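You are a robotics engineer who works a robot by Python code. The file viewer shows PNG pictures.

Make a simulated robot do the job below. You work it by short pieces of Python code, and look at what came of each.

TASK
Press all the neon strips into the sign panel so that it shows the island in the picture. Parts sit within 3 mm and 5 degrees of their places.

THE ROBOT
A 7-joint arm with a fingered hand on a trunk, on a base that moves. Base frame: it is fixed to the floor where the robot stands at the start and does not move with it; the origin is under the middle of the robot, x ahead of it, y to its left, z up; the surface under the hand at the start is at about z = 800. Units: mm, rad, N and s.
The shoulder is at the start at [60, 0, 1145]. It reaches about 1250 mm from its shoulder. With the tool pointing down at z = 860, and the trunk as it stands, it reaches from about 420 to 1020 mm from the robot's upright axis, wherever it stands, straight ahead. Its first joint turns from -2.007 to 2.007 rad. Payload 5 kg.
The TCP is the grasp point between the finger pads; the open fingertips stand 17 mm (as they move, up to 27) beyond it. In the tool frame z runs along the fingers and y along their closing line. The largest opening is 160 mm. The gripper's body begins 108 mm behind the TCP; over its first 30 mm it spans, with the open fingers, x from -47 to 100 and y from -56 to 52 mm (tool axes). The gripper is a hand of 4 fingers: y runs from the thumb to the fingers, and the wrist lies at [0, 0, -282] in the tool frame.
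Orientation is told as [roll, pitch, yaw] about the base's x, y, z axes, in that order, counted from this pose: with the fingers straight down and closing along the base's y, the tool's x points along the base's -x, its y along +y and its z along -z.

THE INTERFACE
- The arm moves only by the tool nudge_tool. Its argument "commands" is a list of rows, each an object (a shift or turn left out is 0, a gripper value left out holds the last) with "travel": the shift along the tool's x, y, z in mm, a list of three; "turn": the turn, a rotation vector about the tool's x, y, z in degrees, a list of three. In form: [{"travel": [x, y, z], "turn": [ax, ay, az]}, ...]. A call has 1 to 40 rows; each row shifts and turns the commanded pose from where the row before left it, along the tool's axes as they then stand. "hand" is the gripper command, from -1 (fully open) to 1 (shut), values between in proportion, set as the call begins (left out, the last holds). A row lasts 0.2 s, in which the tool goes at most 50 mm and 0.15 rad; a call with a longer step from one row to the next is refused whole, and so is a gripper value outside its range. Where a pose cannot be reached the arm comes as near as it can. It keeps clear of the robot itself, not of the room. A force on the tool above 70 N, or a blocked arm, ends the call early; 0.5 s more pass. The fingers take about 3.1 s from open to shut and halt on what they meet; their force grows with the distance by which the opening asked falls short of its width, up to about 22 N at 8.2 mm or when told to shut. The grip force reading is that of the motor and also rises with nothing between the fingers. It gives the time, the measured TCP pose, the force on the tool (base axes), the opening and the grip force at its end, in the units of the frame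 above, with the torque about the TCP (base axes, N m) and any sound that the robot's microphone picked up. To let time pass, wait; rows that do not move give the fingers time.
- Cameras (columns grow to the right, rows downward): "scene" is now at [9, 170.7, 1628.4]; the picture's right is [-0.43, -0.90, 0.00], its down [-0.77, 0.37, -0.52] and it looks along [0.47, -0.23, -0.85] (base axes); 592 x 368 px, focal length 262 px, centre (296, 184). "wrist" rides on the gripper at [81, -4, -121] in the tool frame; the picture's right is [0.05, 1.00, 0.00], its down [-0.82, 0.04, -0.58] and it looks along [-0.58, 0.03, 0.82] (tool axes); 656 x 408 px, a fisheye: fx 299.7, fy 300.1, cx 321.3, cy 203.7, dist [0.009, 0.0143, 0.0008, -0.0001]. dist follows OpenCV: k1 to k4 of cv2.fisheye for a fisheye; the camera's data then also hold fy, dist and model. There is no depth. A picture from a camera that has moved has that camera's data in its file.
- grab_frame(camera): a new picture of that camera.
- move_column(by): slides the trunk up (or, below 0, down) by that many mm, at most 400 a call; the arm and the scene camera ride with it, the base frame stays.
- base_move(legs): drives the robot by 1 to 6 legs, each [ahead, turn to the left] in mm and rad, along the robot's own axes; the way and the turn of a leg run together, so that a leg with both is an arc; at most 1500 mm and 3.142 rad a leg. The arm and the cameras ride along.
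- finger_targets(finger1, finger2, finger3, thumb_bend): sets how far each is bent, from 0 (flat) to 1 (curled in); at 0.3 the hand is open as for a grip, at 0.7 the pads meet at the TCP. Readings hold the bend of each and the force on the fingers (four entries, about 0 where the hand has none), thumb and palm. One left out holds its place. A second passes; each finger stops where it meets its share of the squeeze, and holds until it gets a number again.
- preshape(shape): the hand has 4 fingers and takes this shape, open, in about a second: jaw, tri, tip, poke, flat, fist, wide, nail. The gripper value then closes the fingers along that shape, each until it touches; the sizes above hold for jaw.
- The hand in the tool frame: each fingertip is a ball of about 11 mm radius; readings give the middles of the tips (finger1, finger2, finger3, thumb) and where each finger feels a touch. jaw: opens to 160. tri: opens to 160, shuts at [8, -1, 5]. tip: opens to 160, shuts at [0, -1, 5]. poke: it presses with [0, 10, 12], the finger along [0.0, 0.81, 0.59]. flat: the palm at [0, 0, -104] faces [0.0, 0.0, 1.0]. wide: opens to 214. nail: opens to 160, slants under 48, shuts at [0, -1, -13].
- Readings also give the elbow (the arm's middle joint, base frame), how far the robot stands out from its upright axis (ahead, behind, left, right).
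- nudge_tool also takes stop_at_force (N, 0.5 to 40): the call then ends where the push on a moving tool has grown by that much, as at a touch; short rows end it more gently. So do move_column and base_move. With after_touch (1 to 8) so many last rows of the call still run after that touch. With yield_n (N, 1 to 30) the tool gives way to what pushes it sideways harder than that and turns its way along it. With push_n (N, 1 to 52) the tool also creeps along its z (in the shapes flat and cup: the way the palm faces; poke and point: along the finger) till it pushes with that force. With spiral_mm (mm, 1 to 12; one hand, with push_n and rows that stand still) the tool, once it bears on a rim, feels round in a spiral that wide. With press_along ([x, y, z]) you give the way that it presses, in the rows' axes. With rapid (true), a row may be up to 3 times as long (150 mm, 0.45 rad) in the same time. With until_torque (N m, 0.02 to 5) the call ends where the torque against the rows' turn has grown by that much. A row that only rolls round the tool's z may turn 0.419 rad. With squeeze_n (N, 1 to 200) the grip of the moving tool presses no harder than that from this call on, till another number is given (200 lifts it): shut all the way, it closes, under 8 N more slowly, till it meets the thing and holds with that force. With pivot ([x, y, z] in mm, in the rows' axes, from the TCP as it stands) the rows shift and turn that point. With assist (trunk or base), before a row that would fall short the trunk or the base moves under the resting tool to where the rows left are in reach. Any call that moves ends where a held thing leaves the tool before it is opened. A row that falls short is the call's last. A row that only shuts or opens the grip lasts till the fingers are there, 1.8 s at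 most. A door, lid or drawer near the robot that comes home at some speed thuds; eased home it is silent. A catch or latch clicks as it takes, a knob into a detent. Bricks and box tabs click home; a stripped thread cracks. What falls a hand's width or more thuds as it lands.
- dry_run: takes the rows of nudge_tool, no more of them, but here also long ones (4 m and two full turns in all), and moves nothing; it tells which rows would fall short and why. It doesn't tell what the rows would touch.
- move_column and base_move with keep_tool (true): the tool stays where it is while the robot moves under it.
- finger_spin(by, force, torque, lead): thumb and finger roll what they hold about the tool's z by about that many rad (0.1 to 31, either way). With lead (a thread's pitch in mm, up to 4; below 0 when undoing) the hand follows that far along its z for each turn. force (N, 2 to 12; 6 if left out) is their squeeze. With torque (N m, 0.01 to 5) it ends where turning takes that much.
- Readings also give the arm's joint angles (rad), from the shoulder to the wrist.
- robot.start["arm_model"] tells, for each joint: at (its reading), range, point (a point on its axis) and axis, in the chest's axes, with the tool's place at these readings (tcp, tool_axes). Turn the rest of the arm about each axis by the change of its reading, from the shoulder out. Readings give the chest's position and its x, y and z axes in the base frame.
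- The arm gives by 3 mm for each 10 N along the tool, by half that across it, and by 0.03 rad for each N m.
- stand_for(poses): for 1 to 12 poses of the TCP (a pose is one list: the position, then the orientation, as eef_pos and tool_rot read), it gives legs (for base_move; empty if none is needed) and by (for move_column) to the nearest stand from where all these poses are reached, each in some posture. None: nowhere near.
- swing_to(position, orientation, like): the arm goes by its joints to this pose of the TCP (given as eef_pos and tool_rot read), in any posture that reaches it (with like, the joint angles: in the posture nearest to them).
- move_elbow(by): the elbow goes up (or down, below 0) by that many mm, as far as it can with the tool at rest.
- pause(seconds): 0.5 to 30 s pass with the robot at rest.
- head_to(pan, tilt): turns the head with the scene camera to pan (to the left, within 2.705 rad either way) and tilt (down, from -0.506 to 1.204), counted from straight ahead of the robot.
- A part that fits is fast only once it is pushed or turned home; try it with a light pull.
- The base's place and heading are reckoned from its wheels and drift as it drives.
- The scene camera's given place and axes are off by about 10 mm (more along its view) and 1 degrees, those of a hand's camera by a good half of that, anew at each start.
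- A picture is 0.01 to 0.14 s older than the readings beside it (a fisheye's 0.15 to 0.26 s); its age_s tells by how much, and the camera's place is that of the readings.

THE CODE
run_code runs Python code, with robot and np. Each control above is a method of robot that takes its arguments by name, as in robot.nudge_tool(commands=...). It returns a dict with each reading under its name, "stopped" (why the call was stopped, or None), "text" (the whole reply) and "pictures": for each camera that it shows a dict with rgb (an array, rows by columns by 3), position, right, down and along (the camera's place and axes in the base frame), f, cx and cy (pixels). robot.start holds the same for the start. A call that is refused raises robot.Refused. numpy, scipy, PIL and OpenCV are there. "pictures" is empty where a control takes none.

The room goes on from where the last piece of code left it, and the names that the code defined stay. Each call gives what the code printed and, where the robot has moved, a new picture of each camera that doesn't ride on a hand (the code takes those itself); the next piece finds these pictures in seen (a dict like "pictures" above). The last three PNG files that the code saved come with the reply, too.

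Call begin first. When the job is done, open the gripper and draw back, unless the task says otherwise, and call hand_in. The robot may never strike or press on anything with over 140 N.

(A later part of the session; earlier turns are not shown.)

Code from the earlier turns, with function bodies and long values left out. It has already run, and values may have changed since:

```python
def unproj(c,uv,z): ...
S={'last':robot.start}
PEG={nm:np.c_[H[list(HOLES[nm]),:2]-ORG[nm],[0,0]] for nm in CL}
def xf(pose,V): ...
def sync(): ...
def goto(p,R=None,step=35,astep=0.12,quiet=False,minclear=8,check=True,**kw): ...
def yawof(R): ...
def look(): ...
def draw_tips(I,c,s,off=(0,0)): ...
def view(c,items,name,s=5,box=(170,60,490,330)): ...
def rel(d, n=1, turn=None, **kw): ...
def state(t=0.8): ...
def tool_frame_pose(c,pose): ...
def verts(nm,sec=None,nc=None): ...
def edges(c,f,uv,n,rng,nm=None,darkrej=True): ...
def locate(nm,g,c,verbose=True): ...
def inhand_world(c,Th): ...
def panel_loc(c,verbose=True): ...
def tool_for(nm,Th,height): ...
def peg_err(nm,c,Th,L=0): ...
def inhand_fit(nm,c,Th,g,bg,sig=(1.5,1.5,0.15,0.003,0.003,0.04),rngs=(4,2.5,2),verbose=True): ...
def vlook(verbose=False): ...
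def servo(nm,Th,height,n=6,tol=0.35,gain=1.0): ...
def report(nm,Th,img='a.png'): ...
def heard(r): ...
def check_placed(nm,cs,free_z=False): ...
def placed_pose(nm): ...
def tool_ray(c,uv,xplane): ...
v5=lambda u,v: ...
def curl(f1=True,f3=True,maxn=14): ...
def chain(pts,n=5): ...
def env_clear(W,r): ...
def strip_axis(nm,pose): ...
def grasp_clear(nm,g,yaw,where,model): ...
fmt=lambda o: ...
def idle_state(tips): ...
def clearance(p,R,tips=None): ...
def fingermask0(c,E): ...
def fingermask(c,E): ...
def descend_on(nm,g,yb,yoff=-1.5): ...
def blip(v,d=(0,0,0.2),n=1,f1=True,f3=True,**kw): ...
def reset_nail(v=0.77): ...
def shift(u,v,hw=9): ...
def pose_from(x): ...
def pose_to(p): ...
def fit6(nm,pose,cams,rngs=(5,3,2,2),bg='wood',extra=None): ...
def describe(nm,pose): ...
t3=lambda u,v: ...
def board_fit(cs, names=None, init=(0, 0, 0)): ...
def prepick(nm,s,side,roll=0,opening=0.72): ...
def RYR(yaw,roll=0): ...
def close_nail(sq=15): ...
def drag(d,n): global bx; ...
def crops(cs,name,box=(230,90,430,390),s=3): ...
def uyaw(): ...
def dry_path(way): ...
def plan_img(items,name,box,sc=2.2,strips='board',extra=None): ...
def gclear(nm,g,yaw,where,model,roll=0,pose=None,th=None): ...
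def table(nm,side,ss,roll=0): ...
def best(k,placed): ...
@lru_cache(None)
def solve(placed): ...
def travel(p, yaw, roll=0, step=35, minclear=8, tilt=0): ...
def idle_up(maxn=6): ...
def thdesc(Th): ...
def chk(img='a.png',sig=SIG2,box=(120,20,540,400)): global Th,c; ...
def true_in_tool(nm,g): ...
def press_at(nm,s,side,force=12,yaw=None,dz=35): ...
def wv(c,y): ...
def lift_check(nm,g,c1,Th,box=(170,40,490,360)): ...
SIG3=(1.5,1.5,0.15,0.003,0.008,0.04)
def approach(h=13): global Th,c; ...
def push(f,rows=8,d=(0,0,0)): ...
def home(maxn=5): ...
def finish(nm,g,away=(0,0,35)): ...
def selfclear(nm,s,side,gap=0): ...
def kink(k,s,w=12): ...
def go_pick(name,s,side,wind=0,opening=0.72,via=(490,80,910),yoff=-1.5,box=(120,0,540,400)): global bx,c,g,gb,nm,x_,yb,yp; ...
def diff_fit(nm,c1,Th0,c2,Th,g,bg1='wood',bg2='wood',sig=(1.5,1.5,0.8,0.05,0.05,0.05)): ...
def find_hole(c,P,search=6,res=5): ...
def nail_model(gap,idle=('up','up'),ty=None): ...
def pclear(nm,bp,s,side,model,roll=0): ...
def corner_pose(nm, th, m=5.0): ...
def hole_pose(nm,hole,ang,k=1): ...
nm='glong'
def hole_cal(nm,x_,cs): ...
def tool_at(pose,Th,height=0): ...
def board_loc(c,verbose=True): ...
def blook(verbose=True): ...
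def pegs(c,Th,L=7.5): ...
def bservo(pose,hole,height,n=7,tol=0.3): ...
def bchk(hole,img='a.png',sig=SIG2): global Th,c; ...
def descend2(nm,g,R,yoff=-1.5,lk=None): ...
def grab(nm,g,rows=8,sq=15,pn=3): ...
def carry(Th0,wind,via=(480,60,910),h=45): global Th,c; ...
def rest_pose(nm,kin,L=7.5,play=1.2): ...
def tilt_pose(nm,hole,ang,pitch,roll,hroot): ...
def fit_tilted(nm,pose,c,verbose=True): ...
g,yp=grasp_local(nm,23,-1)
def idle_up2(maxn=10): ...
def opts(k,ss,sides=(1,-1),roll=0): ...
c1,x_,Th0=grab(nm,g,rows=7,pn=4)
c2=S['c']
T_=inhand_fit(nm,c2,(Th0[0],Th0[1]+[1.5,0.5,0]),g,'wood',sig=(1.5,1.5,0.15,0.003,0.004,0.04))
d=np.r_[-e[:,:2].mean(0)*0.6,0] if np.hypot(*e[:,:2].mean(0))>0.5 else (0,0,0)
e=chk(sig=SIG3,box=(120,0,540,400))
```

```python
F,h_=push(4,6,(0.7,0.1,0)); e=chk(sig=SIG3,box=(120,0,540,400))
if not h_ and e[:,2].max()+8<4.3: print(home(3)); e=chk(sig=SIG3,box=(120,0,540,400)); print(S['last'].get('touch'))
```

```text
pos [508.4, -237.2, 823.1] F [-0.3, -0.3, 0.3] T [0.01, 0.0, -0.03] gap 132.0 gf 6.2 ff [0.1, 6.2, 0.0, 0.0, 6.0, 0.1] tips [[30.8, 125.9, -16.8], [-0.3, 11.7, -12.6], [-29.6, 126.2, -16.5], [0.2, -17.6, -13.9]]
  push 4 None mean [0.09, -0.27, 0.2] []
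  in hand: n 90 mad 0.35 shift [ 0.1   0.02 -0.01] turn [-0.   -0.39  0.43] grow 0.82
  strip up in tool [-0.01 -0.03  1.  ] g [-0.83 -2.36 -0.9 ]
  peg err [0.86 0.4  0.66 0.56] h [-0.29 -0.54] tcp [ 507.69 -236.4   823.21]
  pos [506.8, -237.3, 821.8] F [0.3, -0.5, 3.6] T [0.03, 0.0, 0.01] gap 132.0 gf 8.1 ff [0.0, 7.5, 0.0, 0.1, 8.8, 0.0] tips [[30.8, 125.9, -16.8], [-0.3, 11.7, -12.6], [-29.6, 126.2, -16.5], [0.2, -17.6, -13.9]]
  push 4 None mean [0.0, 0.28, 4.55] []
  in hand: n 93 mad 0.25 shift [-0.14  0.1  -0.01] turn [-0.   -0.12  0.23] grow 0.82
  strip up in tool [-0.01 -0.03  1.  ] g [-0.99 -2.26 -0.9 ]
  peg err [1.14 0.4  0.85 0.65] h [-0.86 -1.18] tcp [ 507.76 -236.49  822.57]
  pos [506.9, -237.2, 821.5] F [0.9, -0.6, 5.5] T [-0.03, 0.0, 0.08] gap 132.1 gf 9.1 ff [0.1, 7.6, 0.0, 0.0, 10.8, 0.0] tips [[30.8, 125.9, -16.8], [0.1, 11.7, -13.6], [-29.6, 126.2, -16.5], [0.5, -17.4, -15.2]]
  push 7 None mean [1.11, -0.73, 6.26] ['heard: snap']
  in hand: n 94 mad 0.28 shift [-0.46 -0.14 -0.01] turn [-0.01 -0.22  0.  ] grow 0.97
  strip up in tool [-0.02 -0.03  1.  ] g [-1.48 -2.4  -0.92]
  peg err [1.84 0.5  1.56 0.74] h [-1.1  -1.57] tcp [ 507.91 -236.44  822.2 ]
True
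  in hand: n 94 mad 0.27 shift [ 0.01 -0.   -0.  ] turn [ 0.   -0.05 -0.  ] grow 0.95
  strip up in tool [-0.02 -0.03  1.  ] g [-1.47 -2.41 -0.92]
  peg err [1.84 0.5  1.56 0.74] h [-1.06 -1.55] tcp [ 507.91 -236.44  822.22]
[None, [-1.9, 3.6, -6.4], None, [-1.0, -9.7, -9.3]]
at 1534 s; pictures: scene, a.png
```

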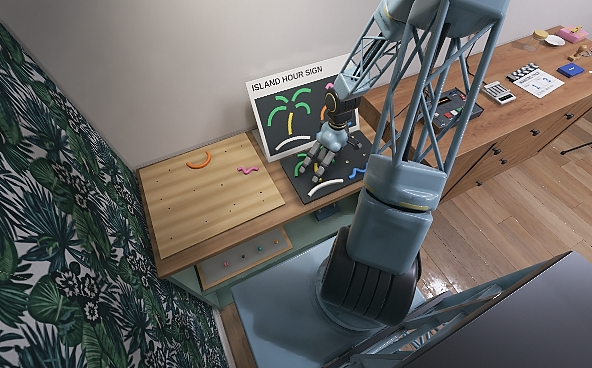

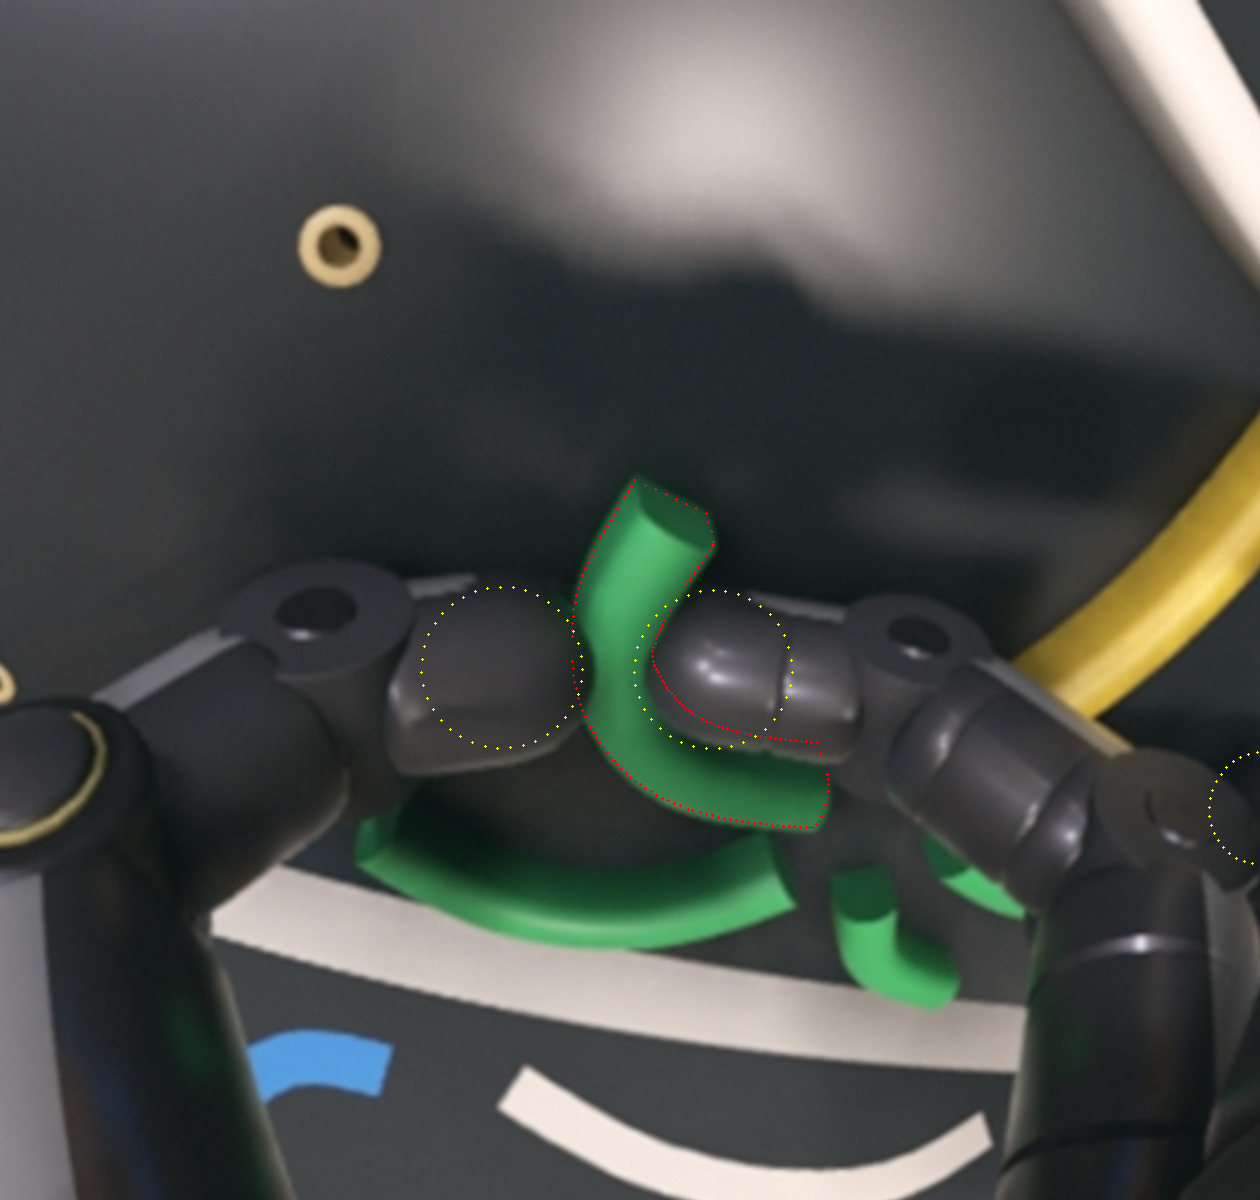

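```python
finish(nm,g,away=(-10,0,50))
```

```text
pos [507.6, -236.7, 820.6] F [0.8, -1.2, 10.7] T [-0.06, 0.0, -0.02] gap 132.0 gf 11.3 ff [0.0, 8.9, 0.0, 0.0, 13.7, 0.0] tips [[30.8, 125.9, -16.8], [0.1, 11.7, -13.6], [-29.6, 126.2, -16.5], [0.5, -17.4, -15.2]]
  push 11 None mean [0.59, -1.03, 10.18] []
   pull [-0.48, -2.8, 8.42] []   pull [0.92, -1.72, 5.55] []   pull [-0.84, -0.59, 3.58] []   pull [-0.49, -0.42, 0.71] []   pull [-0.22, 0.14, -1.11] []   pull [-0.47, 0.19, -1.85] []
  strip in tool [ 0.19 -2.35 -0.24]
  pos [507.0, -235.7, 825.0] F [-0.3, 0.6, 0.0] T [-0.01, -0.01, 0.0] gap 22.2 gf 0.1 ff [0.0, 0.0, 0.1, 0.0, 0.1, 0.0] tips [[29.5, 124.9, -15.1], [0.7, 22.6, -12.2], [-29.5, 125.3, -15.0], [-0.2, -23.8, -14.0]]
  rings [5, 6, 16, 17] rms 0.05 corr [-0.53 -0.31 -0.02] [0.   0.02 0.01]
gsmall offset [1.3  0.92] dz 0.00 turn -0.29 n [56]
white offset [-0.06  1.25] dz 0.00 turn 0.12 n [266]
yellow offset [-0.02  0.05] dz 0.00 turn -0.02 n [181]
blue not seen
glong offset [0.05 0.7 ] dz 0.00 turn 0.40 n [61]
gmid offset [ 1.51 -0.53] dz 0.00 turn 0.38 n [87]
gcurl offset [ 0.59 -0.05] dz 0.00 turn -0.61 n [160]
at 1550 s; pictures: scene, a.png
```

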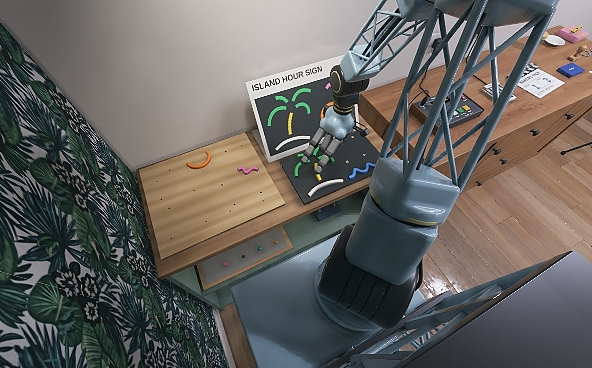

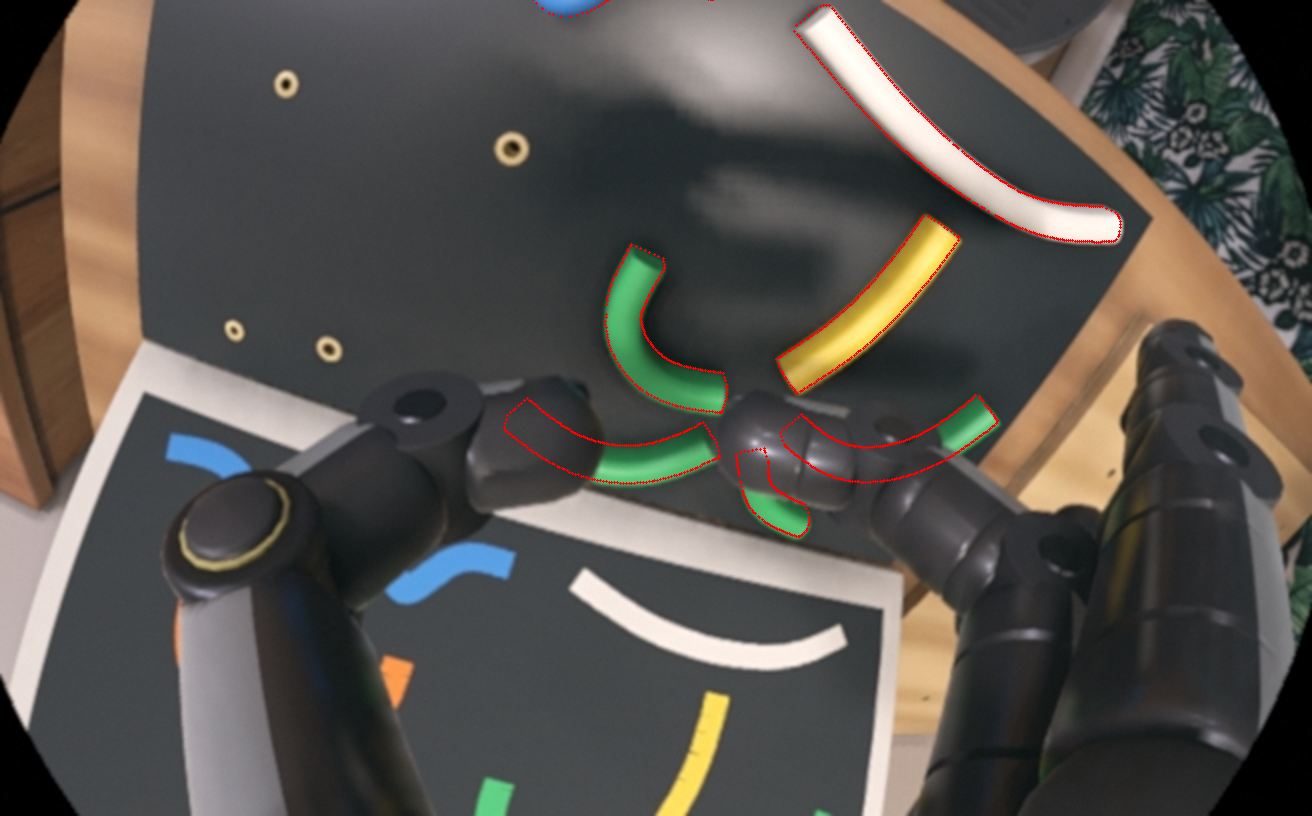

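```python
c=S['c']; print('table right edge',unproj(c,np.array([[31,60],[33,120],[40,190]]),800))
sc=seen['scene']; print('sideboard near corners if top at z=',[(z,unproj(sc,np.array([[365,93],[432,168]]),z).round(0).tolist()) for z in (750,800,850)])
go_pick('orange',104,1,via=(490,80,910),box=(60,0,540,400))
```

```text
table right edge [[ 510.71 -499.06  800.  ]
 [ 568.89 -498.9   800.  ]
 [ 653.73 -502.81  800.  ]]
sideboard near corners if top at z= [(750, [[831.0, -603.0, 750.0], [327.0, -597.0, 750.0]]), (800, [[784.0, -559.0, 800.0], [309.0, -553.0, 800.0]]), (850, [[737.0, -515.0, 850.0], [291.0, -509.0, 850.0]])]
orange grasp [704.72 233.06 812.  ] yawp -132.9 yawb 63.6 pick {} place {}
at [491.0, 78.1, 911.6] uyaw 19.9 q [0.279, 0.401, 0.517, 2.372, -0.45, 0.461, -1.306] None
at [490.4, 78.0, 911.7] uyaw 63.7 q [0.44, 0.45, 0.705, 2.37, -0.628, 0.504, -1.901] None
at [706.4, 233.8, 883.7] uyaw 63.4 q [0.105, 0.824, 0.637, 1.73, -0.648, 0.815, -1.834] None
  board shift [-1.09  1.27 -0.06] mad 0.14 {'orange': 319}
orange grasp [704.72 234.03 812.  ] yawp -132.9 yawb 63.1 pick {} place {}
  pose [ 725.71  209.07  812.   -163.93] grasp point in tool [ 1.12  2.36 70.88]
  pose [ 724.64  208.63  812.   -163.79] grasp point in tool [ 0.33 -1.81 32.29]
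  pose [ 725.44  208.84  812.   -163.37] grasp point in tool [-0.16 -1.75 13.86]
  pose [ 725.43  208.88  812.   -163.52] grasp point in tool [-0.28 -1.76 13.86]
  pos [703.0, 234.5, 815.3] F [-0.4, 0.3, -0.8] T [-0.01, 0.01, -0.01] gap 22.8 gf 0.2 ff [0.1, 0.0, 0.1, 0.0, 0.0, 0.0] tips [[29.9, 124.4, -14.9], [0.3, 21.9, -12.3], [-29.7, 124.2, -15.2], [-0.2, -23.7, -14.1]]
  pose [ 725.17  209.39  812.   -163.55] grasp point in tool [ 0.55 -0.69  2.63]
  pose [ 725.75  208.33  812.   -163.57] grasp point in tool [-0.31 -1.81  0.89]
  pos [703.0, 234.1, 811.3] F [0.8, 0.0, 4.5] T [0.01, -0.01, -0.03] gap 22.4 gf 0.1 ff [0.1, 2.0, 0.0, 0.0, 1.8, 0.1] tips [[29.9, 124.4, -14.9], [0.0, 22.7, -11.4], [-29.7, 124.2, -15.2], [-0.2, -23.7, -14.1]]
[None, [-0.8, 16.6, -1.1], None, [0.0, -23.2, -0.4]]
  pose [ 725.65  208.27  812.   -162.96] grasp point in tool [ 0.42 -1.74 -0.84]
[789.0, 310.0, 350.0, 350.0]
at 1575 s; pictures: scene, a.png
```

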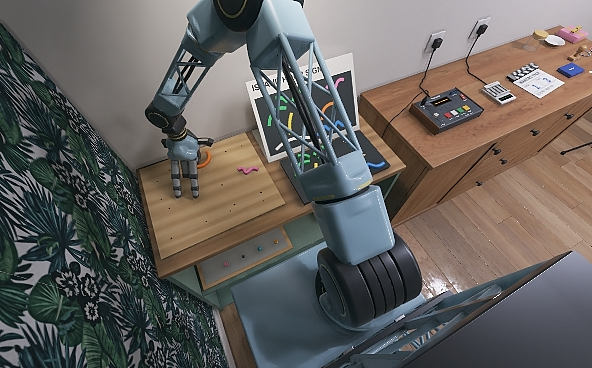

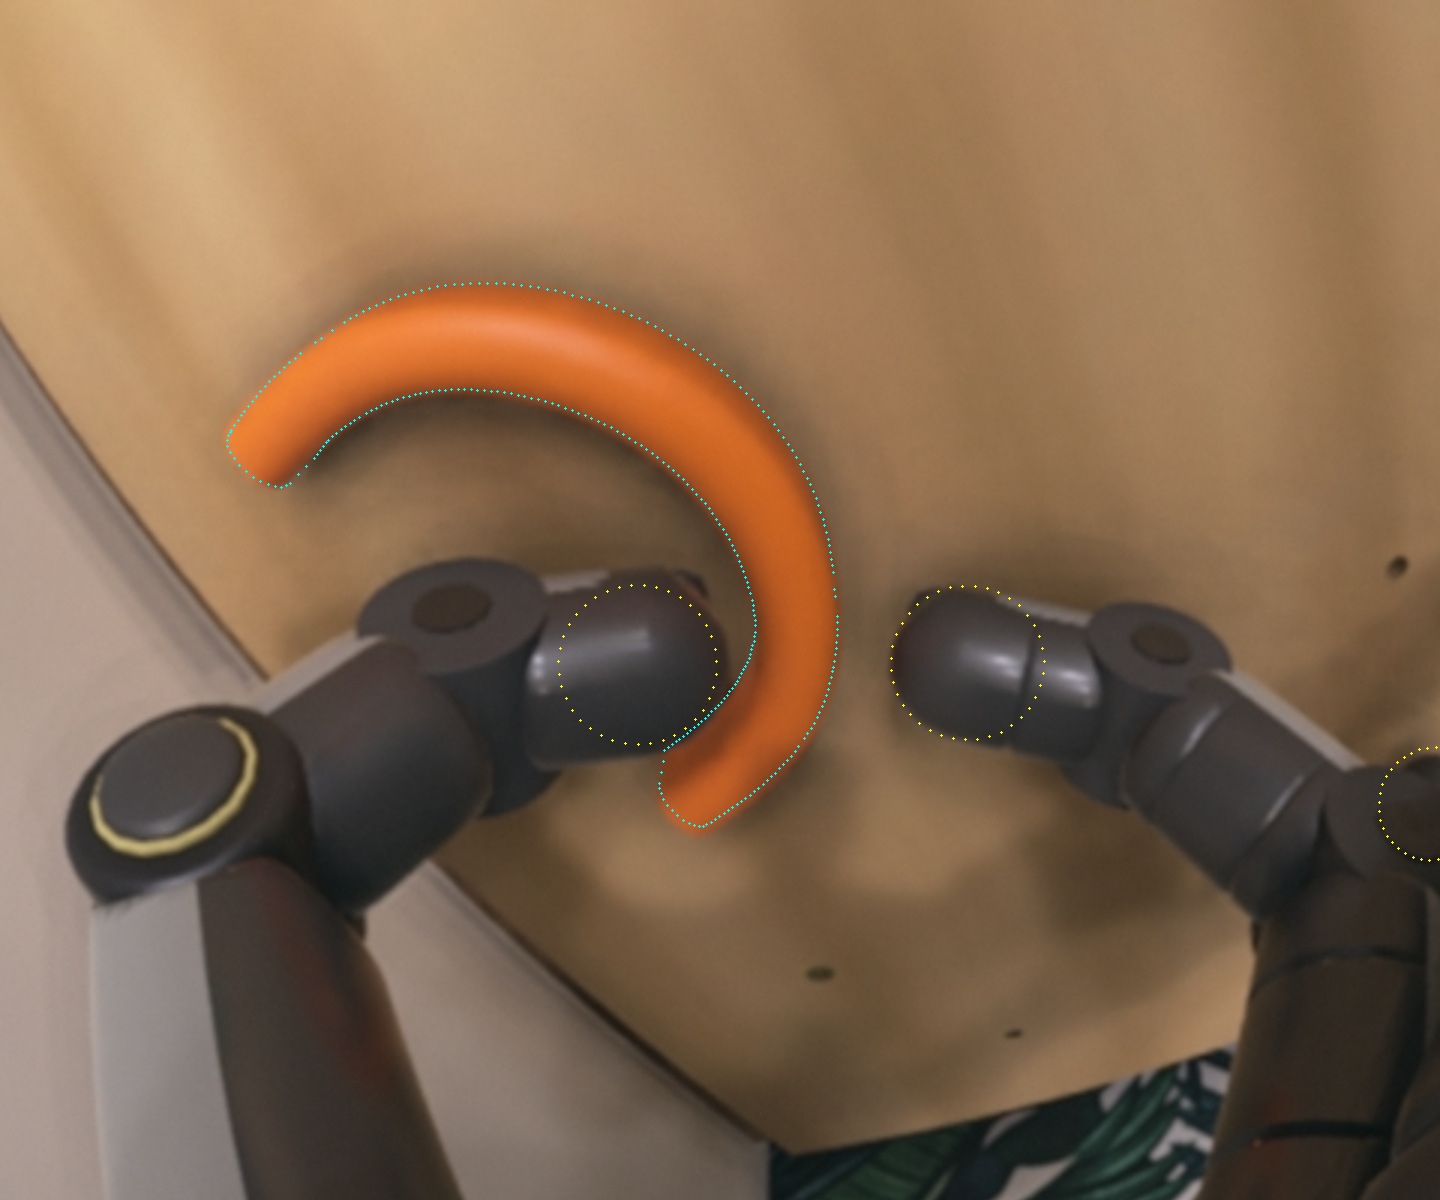

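```python
c0=c; x0_=x_.copy()
c1,x_,Th0=grab(nm,g,rows=7,pn=5); print(S['last'].get('touch'))
Th=lift_check(nm,g,c1,Th0,box=(110,60,470,340))
c2=S['c']; T_=diff_fit(nm,c1,Th0,c2,Th,g); thdesc(T_)
print('tips',xf(Th0,PEG[nm]-[0,0,8]).round(1).tolist(),xf(T_,PEG[nm]-[0,0,8]).round(1).tolist())
```

```text
closed: gap 6.8 ff [3.7, 11.1, 4.1, 0.0, 13.5, 0.0] tips [[29.6, 115.2, -8.3], [0.0, 11.9, -13.3], [-30.9, 116.0, -7.5], [-0.1, -17.1, -15.1]] F [-1.2, -0.7, 7.7] None
  pose [ 725.37  208.96  812.   -162.82] grasp point in tool [ 0.05 -1.85 -1.12]
[[30.6, 114.0, 0.4], [-1.0, 3.9, -9.1], [-30.2, 114.4, 0.2], [-2.5, -8.0, -7.3]]
None [1.1, 0.4, -0.4] [0.1, 11.7, 0.1, 0.0, 11.8, 0.0]
idle 0 [0.0, 0.74, 0.0, 0.58] [[30.0, 126.9, -16.6], [-0.1, 11.8, -12.1], [-30.1, 126.5, -16.4], [-0.4, -16.9, -14.0]] [0.0, 11.8, 0.0, 0.1, 11.6, 0.1] 11.9
  in hand: n 241 mad 0.23 shift [-0.3   0.03 -0.73] turn [-1.6  -1.34  0.91] grow 0.22
  strip up in tool [-0.02  0.01  1.  ] g [-0.43 -1.6  -1.85]
  diff n 251 mad 0.13 shift [-0.12 -0.21  0.7 ] turn [-1.23 -1.61  0.29] +- [0.16 0.15 0.14] grow 0.15
  strip up in tool [-0.03  0.    1.  ] g [-0.29 -1.89 -0.42]
tips [[40.3, -59.9, 5.7], [-16.3, -5.5, 6.8]] [[40.0, -59.5, 8.8], [-16.9, -5.4, 7.1]]
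at 1582 s; pictures: scene, a.png, b.png
```

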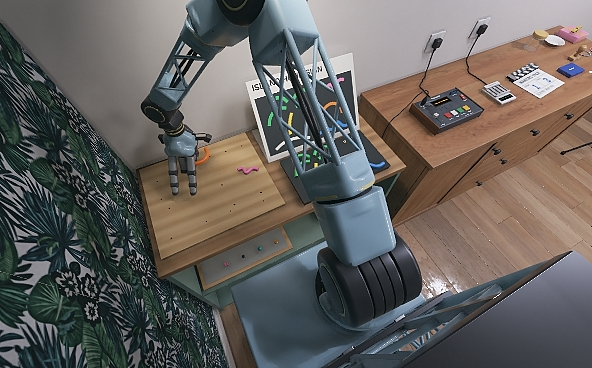

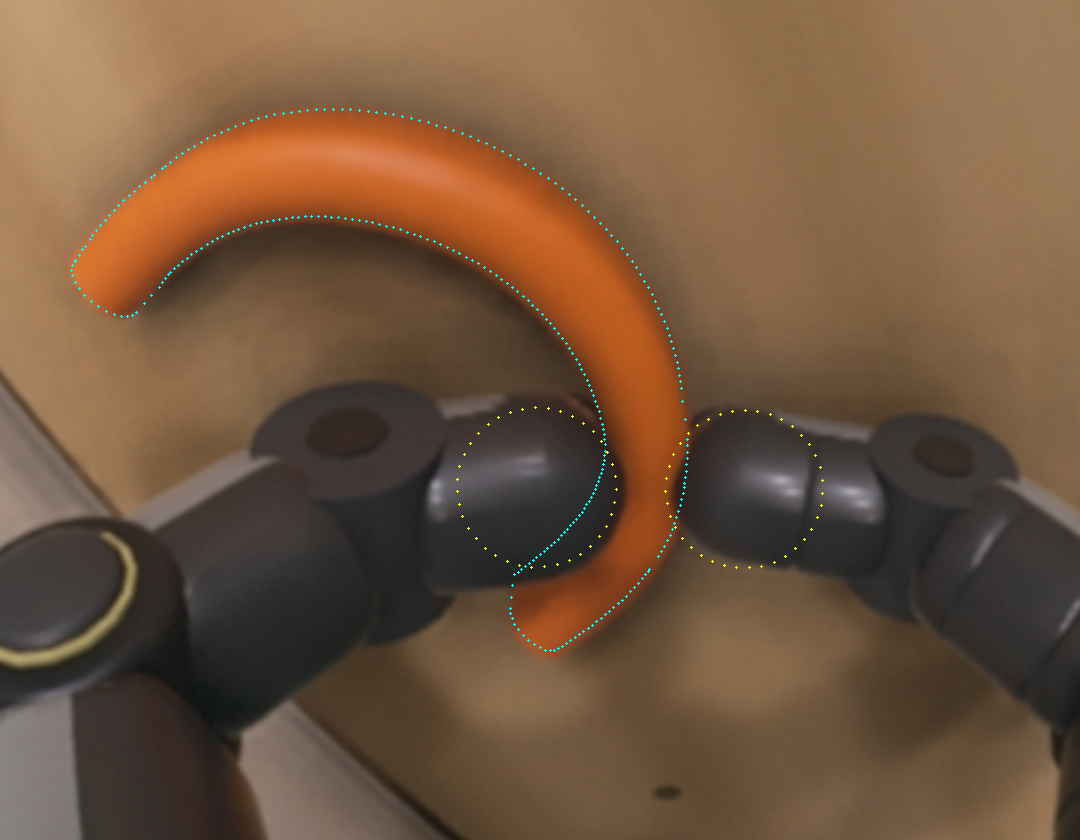

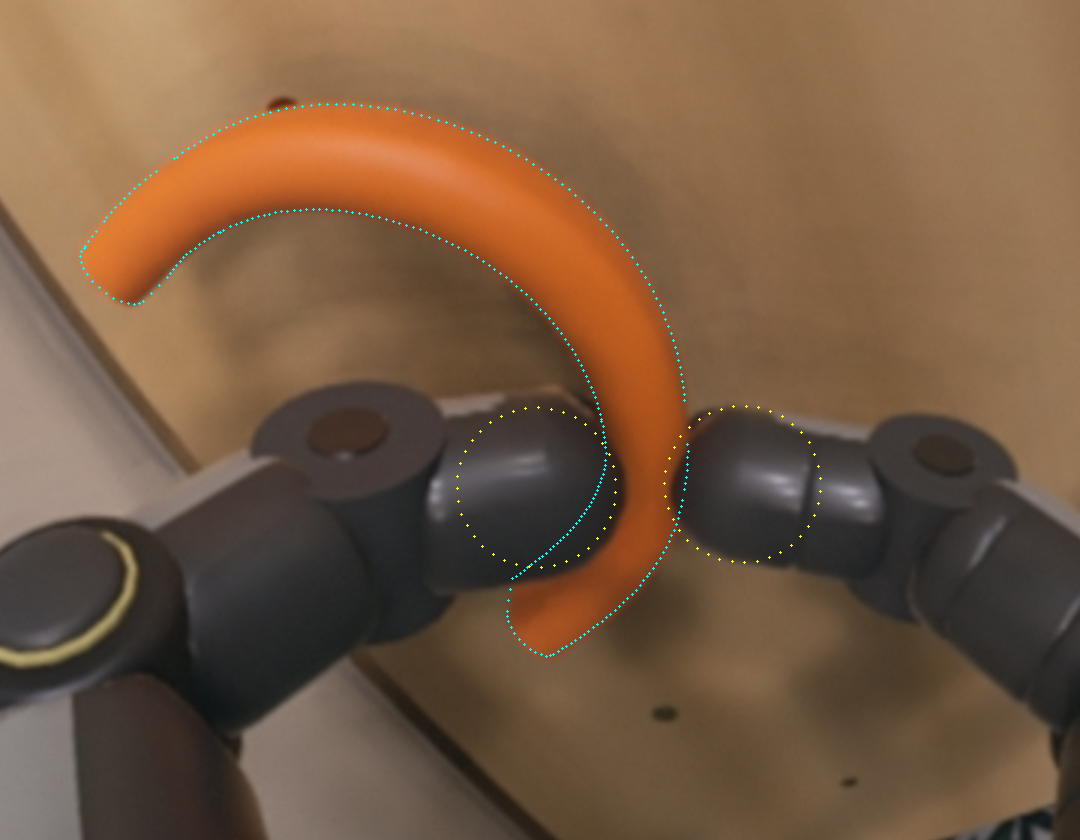

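```python
sync(); rel([-40,0,20],3)
carry(T_,0,via=(490,60,910))
T2=diff_fit(nm,c1,Th0,c,Th,g,bg2='panel'); thdesc(T2)
print('tips',xf(Th,PEG[nm]-[0,0,8]).round(1).tolist(),xf(T2,PEG[nm]-[0,0,8]).round(1).tolist())
view(c,[(nm,inhand_world(c,Th))],'a.png',s=2,box=(0,0,656,408))
```

```text
[ 485.02 -360.93  869.12] -133.53005130630243 [ 0.02  0.02 -1.  ] {'left': np.float64(736.3217599163597), 'back': np.float64(203.4871728652547), 'card': np.float64(14.02461449996721)}
at [488.8, 62.6, 909.6] uyaw 63.4 q [0.471, 0.44, 0.693, 2.386, -0.62, 0.49, -1.941] None
at [489.7, 62.5, 909.2] uyaw -133.6 q [-0.307, 0.356, -0.183, 2.389, 0.166, 0.401, 0.742] None
at [481.3, -360.8, 905.9] uyaw -133.8 q [0.553, 0.513, -0.187, 2.093, 0.176, 0.548, -0.103] None
t 1599.5 pos [483.5, -360.9, 868.7] rot [-0.002, 0.031, -2.337] F [0.2, -0.1, -0.1] T [-0.04, -0.01, 0.0] gap 132.1 gf 11.2 stop None {}
  rings [16, 17] rms 0.03 corr [ 0.47  0.68 -0.34] [0.   0.   0.01]
  in hand: n 243 mad 0.33 shift [-0.28  0.19 -1.31] turn [-1.12 -1.73  0.81] grow 0.54
  strip up in tool [-0.06  0.02  1.  ] g [-0.81 -1.55 -1.74]
[0.611, 0.579, -0.134, 2.093, 0.225, 0.483, -0.159] [[30.0, 126.9, -16.6], [-0.1, 11.8, -12.1], [-30.1, 126.5, -16.4], [-0.4, -16.9, -14.0]]
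  diff n 215 mad 0.16 shift [-0.93 -0.51  2.5 ] turn [-0.99 -3.43  1.04] +- [0.22 0.21 0.17] grow 0.68
  strip up in tool [-0.06 -0.    1.  ] g [-1.35 -2.22  1.37]
tips [[40.0, -58.4, 9.8], [-17.6, -5.2, 5.3]] [[39.4, -59.3, 11.7], [-18.1, -6.0, 8.3]]
at 1600 s; pictures: scene, a.png
```

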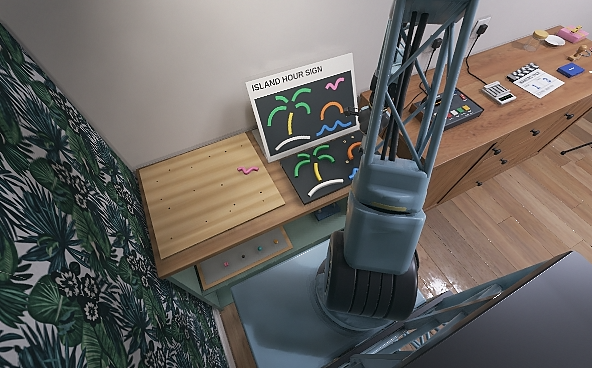

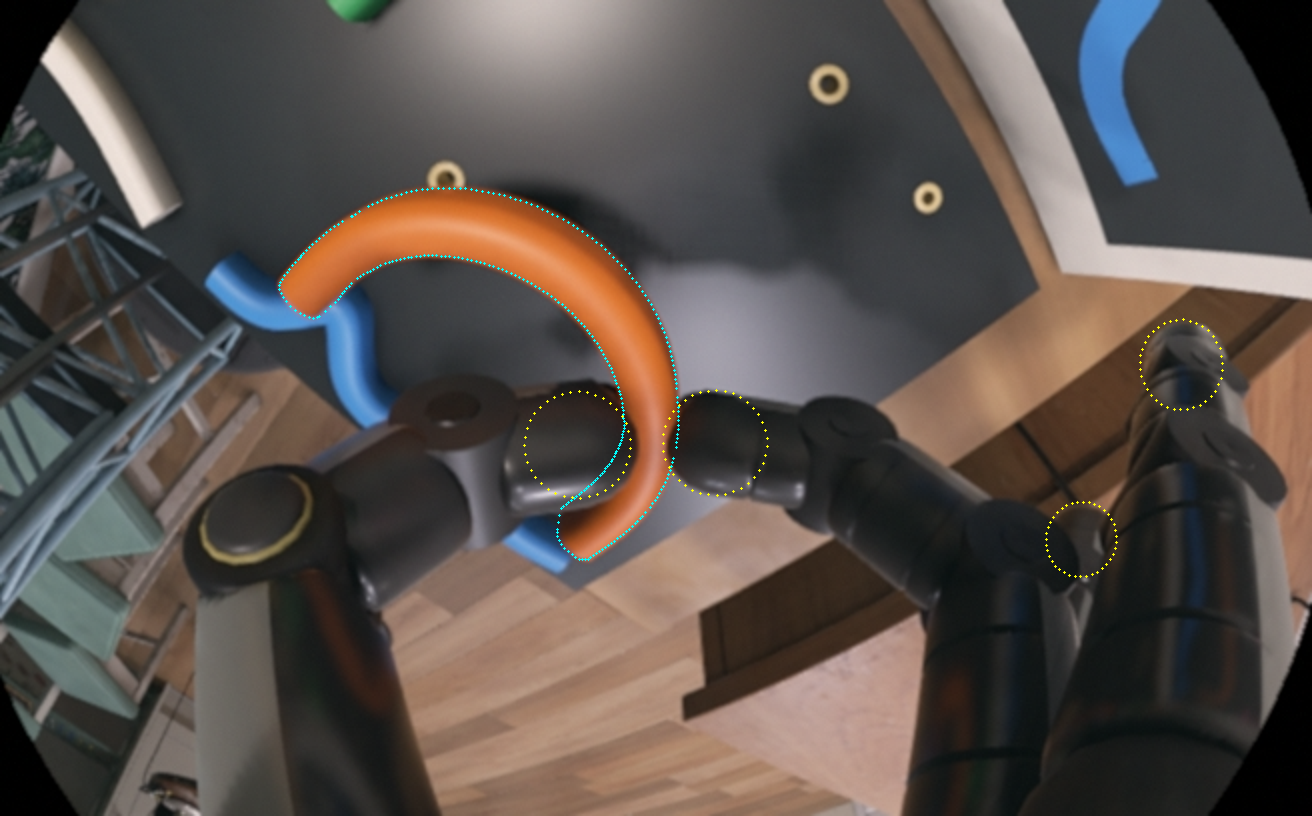

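```python
Th0z=(Th0[0],Th0[1]+[0,0,0.3])
def ofit(c):
    T=diff_fit(nm,c1,Th0,c,Th,g,bg2='panel',sig=(1.5,1.5,0.03,0.05,0.05,0.05)); thdesc(T); print('  tips',xf(T,PEG[nm]-[0,0,8]).round(1).tolist()); return T
Th=ofit(c)
p,R=tool_for(nm,Th,22); print(clearance(*tool_for(nm,Th,0)),R[:,2]); goto(p,R,step=10,quiet=True,minclear=3)
c=panel_loc(look()); Th=ofit(c)
c=servo(nm,Th,14,n=4,tol=0.5); Th=ofit(c); e=peg_err(nm,c,Th,8); print(e)
view(c,[(nm,inhand_world(c,Th))],'a.png',s=3,box=(100,0,540,340))
```

```text
diff n 250 mad 0.26 shift [ 0.01 -0.2   0.39] turn [-2.4  -3.5   0.34] +- [0.23 0.22 0.19] grow 0.38
  strip up in tool [-0.06  0.02  1.  ] g [-0.42 -1.72 -0.75]
  tips [[39.6, -59.1, 11.0], [-17.3, -5.1, 6.3]]
{'left': np.float64(740.4977920335126), 'back': np.float64(203.52705634607094), 'card': np.float64(13.101893246367432)} [ 0.03  0.06 -1.  ]
  rings [16, 17] rms 0.07 corr [0.24 0.76 0.04] [-0.   -0.    0.03]
  diff n 237 mad 0.18 shift [ 0.13 -0.21  0.56] turn [-2.43 -3.37  0.14] +- [0.21 0.19 0.16] grow 0.48
  strip up in tool [-0.06  0.02  1.  ] g [-0.28 -1.72 -0.58]
  tips [[39.5, -59.2, 11.1], [-17.1, -5.1, 6.5]]
  servo 0 peg err [-0.24  0.65 -0.01  0.65] h 21.7 ang [ 0.11 -0.1   0.17]
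  servo 1 peg err [-0.38  1.38 -0.13  1.38] h 14.3 ang [ 0.13 -0.12  0.18]
  servo 2 peg err [ 1.06 -0.73  1.45 -0.73] h 13.9 ang [-0.36  0.16  0.28]
  servo 3 peg err [-0.1   0.27 -0.45  0.27] h 13.9 ang [ 0.15 -0.1  -0.26]
  diff n 231 mad 0.20 shift [ 0.09 -0.2   0.56] turn [-2.48 -3.29  0.16] +- [0.2  0.19 0.16] grow 0.45
  strip up in tool [-0.06  0.02  1.  ] g [-0.31 -1.7  -0.58]
  tips [[39.5, -59.2, 11.1], [-17.1, -5.1, 6.5]]
[[-0.06  0.25  6.03]
 [-0.45  0.25  5.79]]
at 1605 s; pictures: scene, a.png
```

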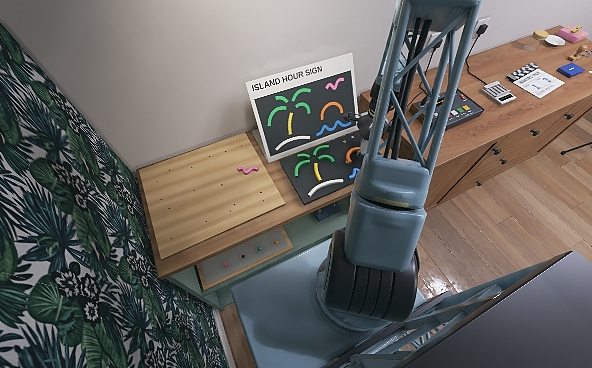

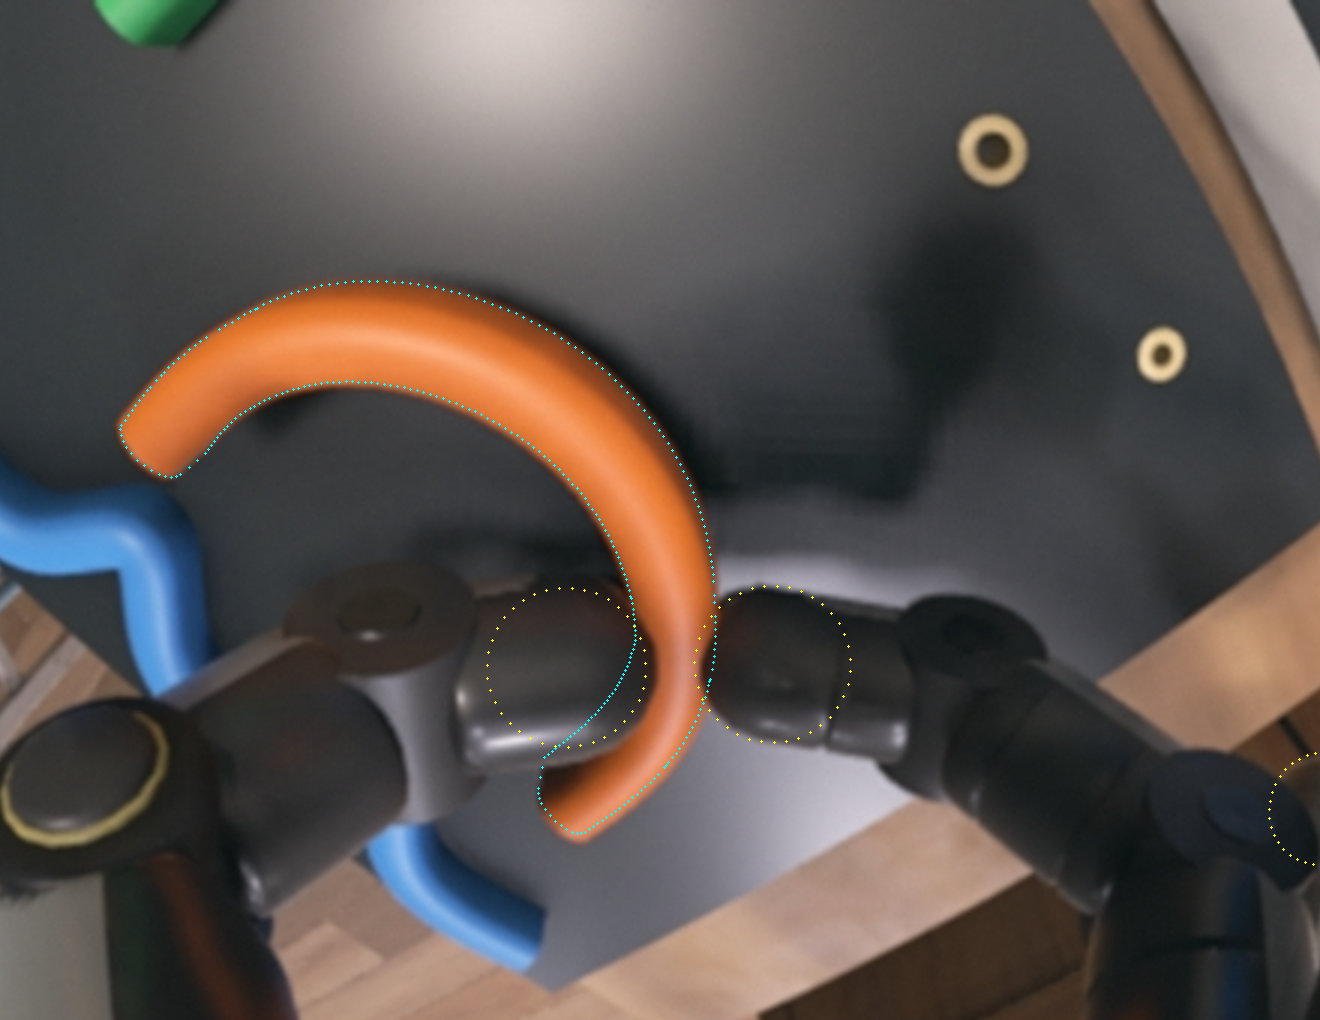

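```python
def push(f,rows=8,d=(0,0,0)):
    sync(); pa=[float(v) for v in S['cmd'][1].T@np.array([0,0,-1.])]
    r=rel(d,rows,push_n=f,press_along=pa); h_=heard(r); r2=state(0.6); h_+=heard(r2)
    print('  push',f,r['stopped'],'mean',r2['mean force'],h_); return np.array(r2['mean force']),h_
def ochk(img='a.png'):
    global Th,c
    c=vlook(); Th=ofit(c); e=peg_err(nm,c,Th,8); print('  peg err',e[:,:2].ravel(),'h',e[:,2]+8,'tcp',c['p'])
    if img: view(c,[(nm,inhand_world(c,Th))],img,s=3,box=(100,0,540,340))
    return e
F,h_=push(3,8); e=ochk()
```

```text
pos [483.8, -360.0, 831.7] F [-0.4, -0.2, -0.6] T [0.02, 0.01, 0.06] gap 132.1 gf 11.5 ff [0.1, 11.5, 0.0, 0.1, 11.2, 0.0] tips [[30.0, 126.9, -16.6], [-0.1, 11.8, -12.1], [-30.1, 126.5, -16.4], [-0.4, -16.9, -14.0]]
  push 3 None mean [0.23, 0.07, -0.5] []
  diff n 243 mad 0.23 shift [ 0.22 -0.18  0.2 ] turn [-2.68 -3.38  0.07] +- [0.23 0.21 0.18] grow 0.30
  strip up in tool [-0.06  0.03  1.  ] g [-0.2  -1.66 -0.94]
  tips [[39.5, -59.2, 11.0], [-17.0, -5.0, 6.2]]
  peg err [-0.05  0.66 -0.27  0.66] h [6.93 6.95] tcp [ 484.52 -360.17  830.59]
at 1609 s; pictures: scene, a.png
```

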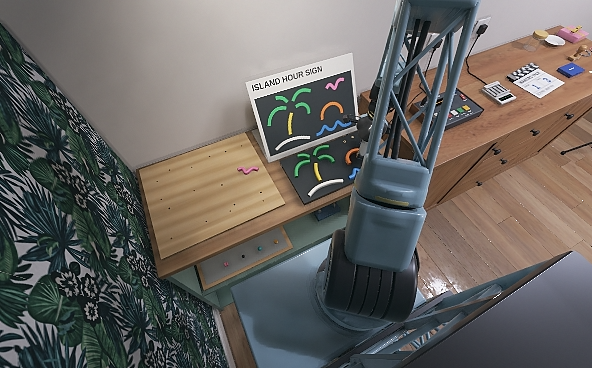

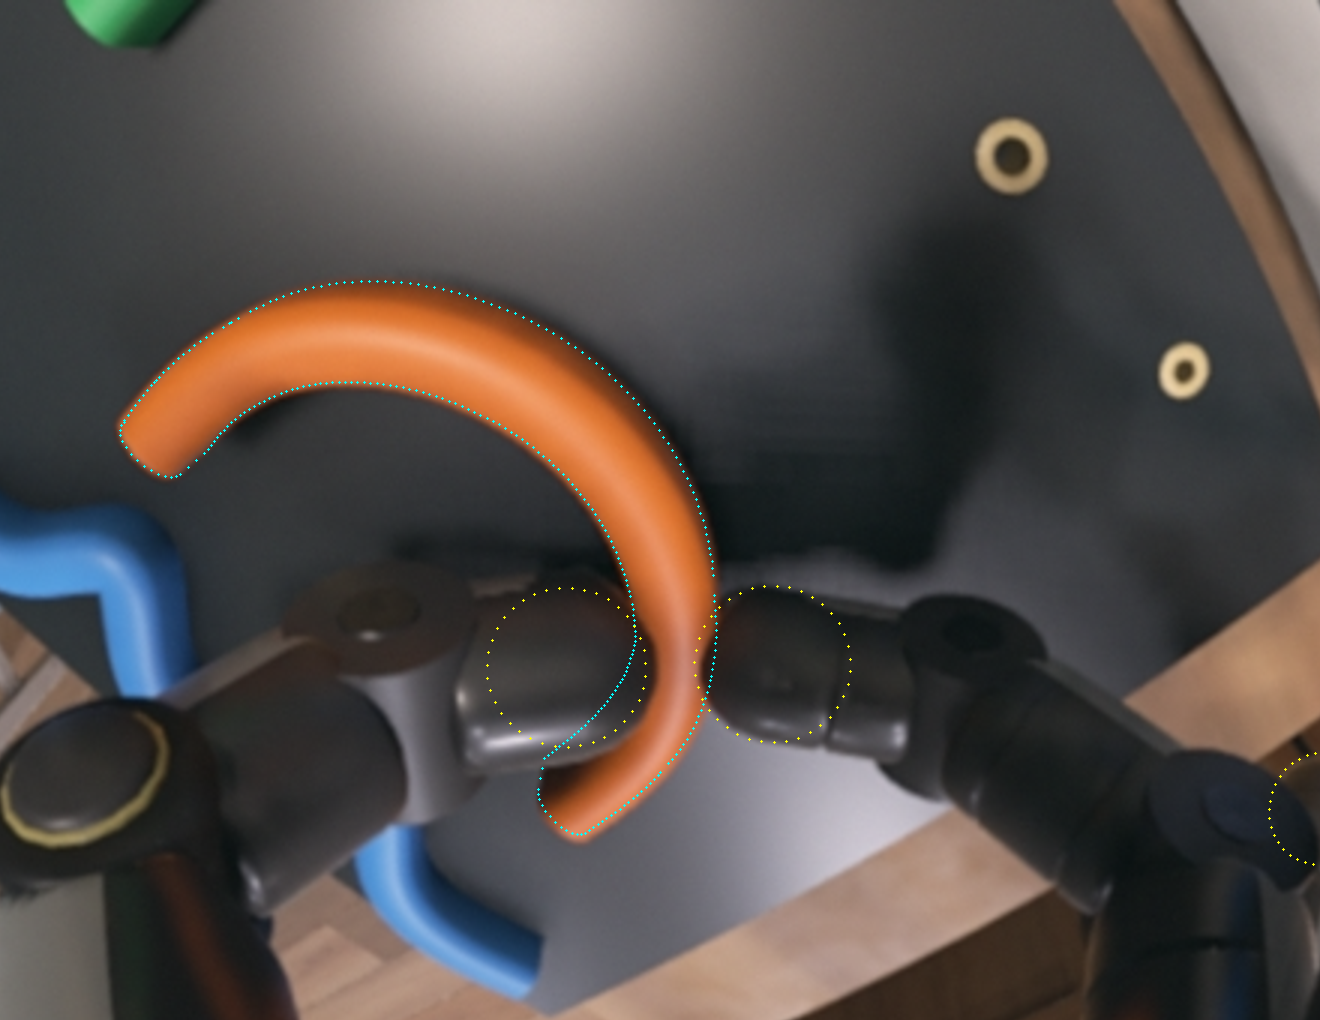

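```python
F,h_=push(3,5,np.r_[-e[:,:2].mean(0)*0.7,0]); e=ochk(); print(S['last'].get('touch'))
```

```text
pos [484.6, -360.5, 826.2] F [-0.5, -0.2, 0.6] T [0.03, 0.0, 0.03] gap 131.9 gf 11.6 ff [0.1, 11.6, 0.0, 0.1, 11.8, 0.0] tips [[30.0, 126.9, -16.6], [0.2, 11.5, -12.0], [-30.1, 126.5, -16.4], [-0.4, -16.9, -14.0]]
  push 3 None mean [-0.07, -0.15, 0.09] []
  diff n 241 mad 0.20 shift [ 0.07 -0.04  0.09] turn [-1.39 -2.25 -0.44] +- [0.22 0.19 0.19] grow 0.27
  strip up in tool [-0.04  0.    1.  ] g [-0.19 -1.69 -1.04]
  tips [[39.3, -59.8, 8.8], [-16.9, -5.0, 6.3]]
  peg err [-0.77  0.27 -0.16  0.31] h [4.72 2.4 ] tcp [ 484.58 -360.64  826.18]
[None, [-2.2, 3.8, -7.3], None, [-1.2, -8.6, -7.6]]
at 1612 s; pictures: scene, a.png
```

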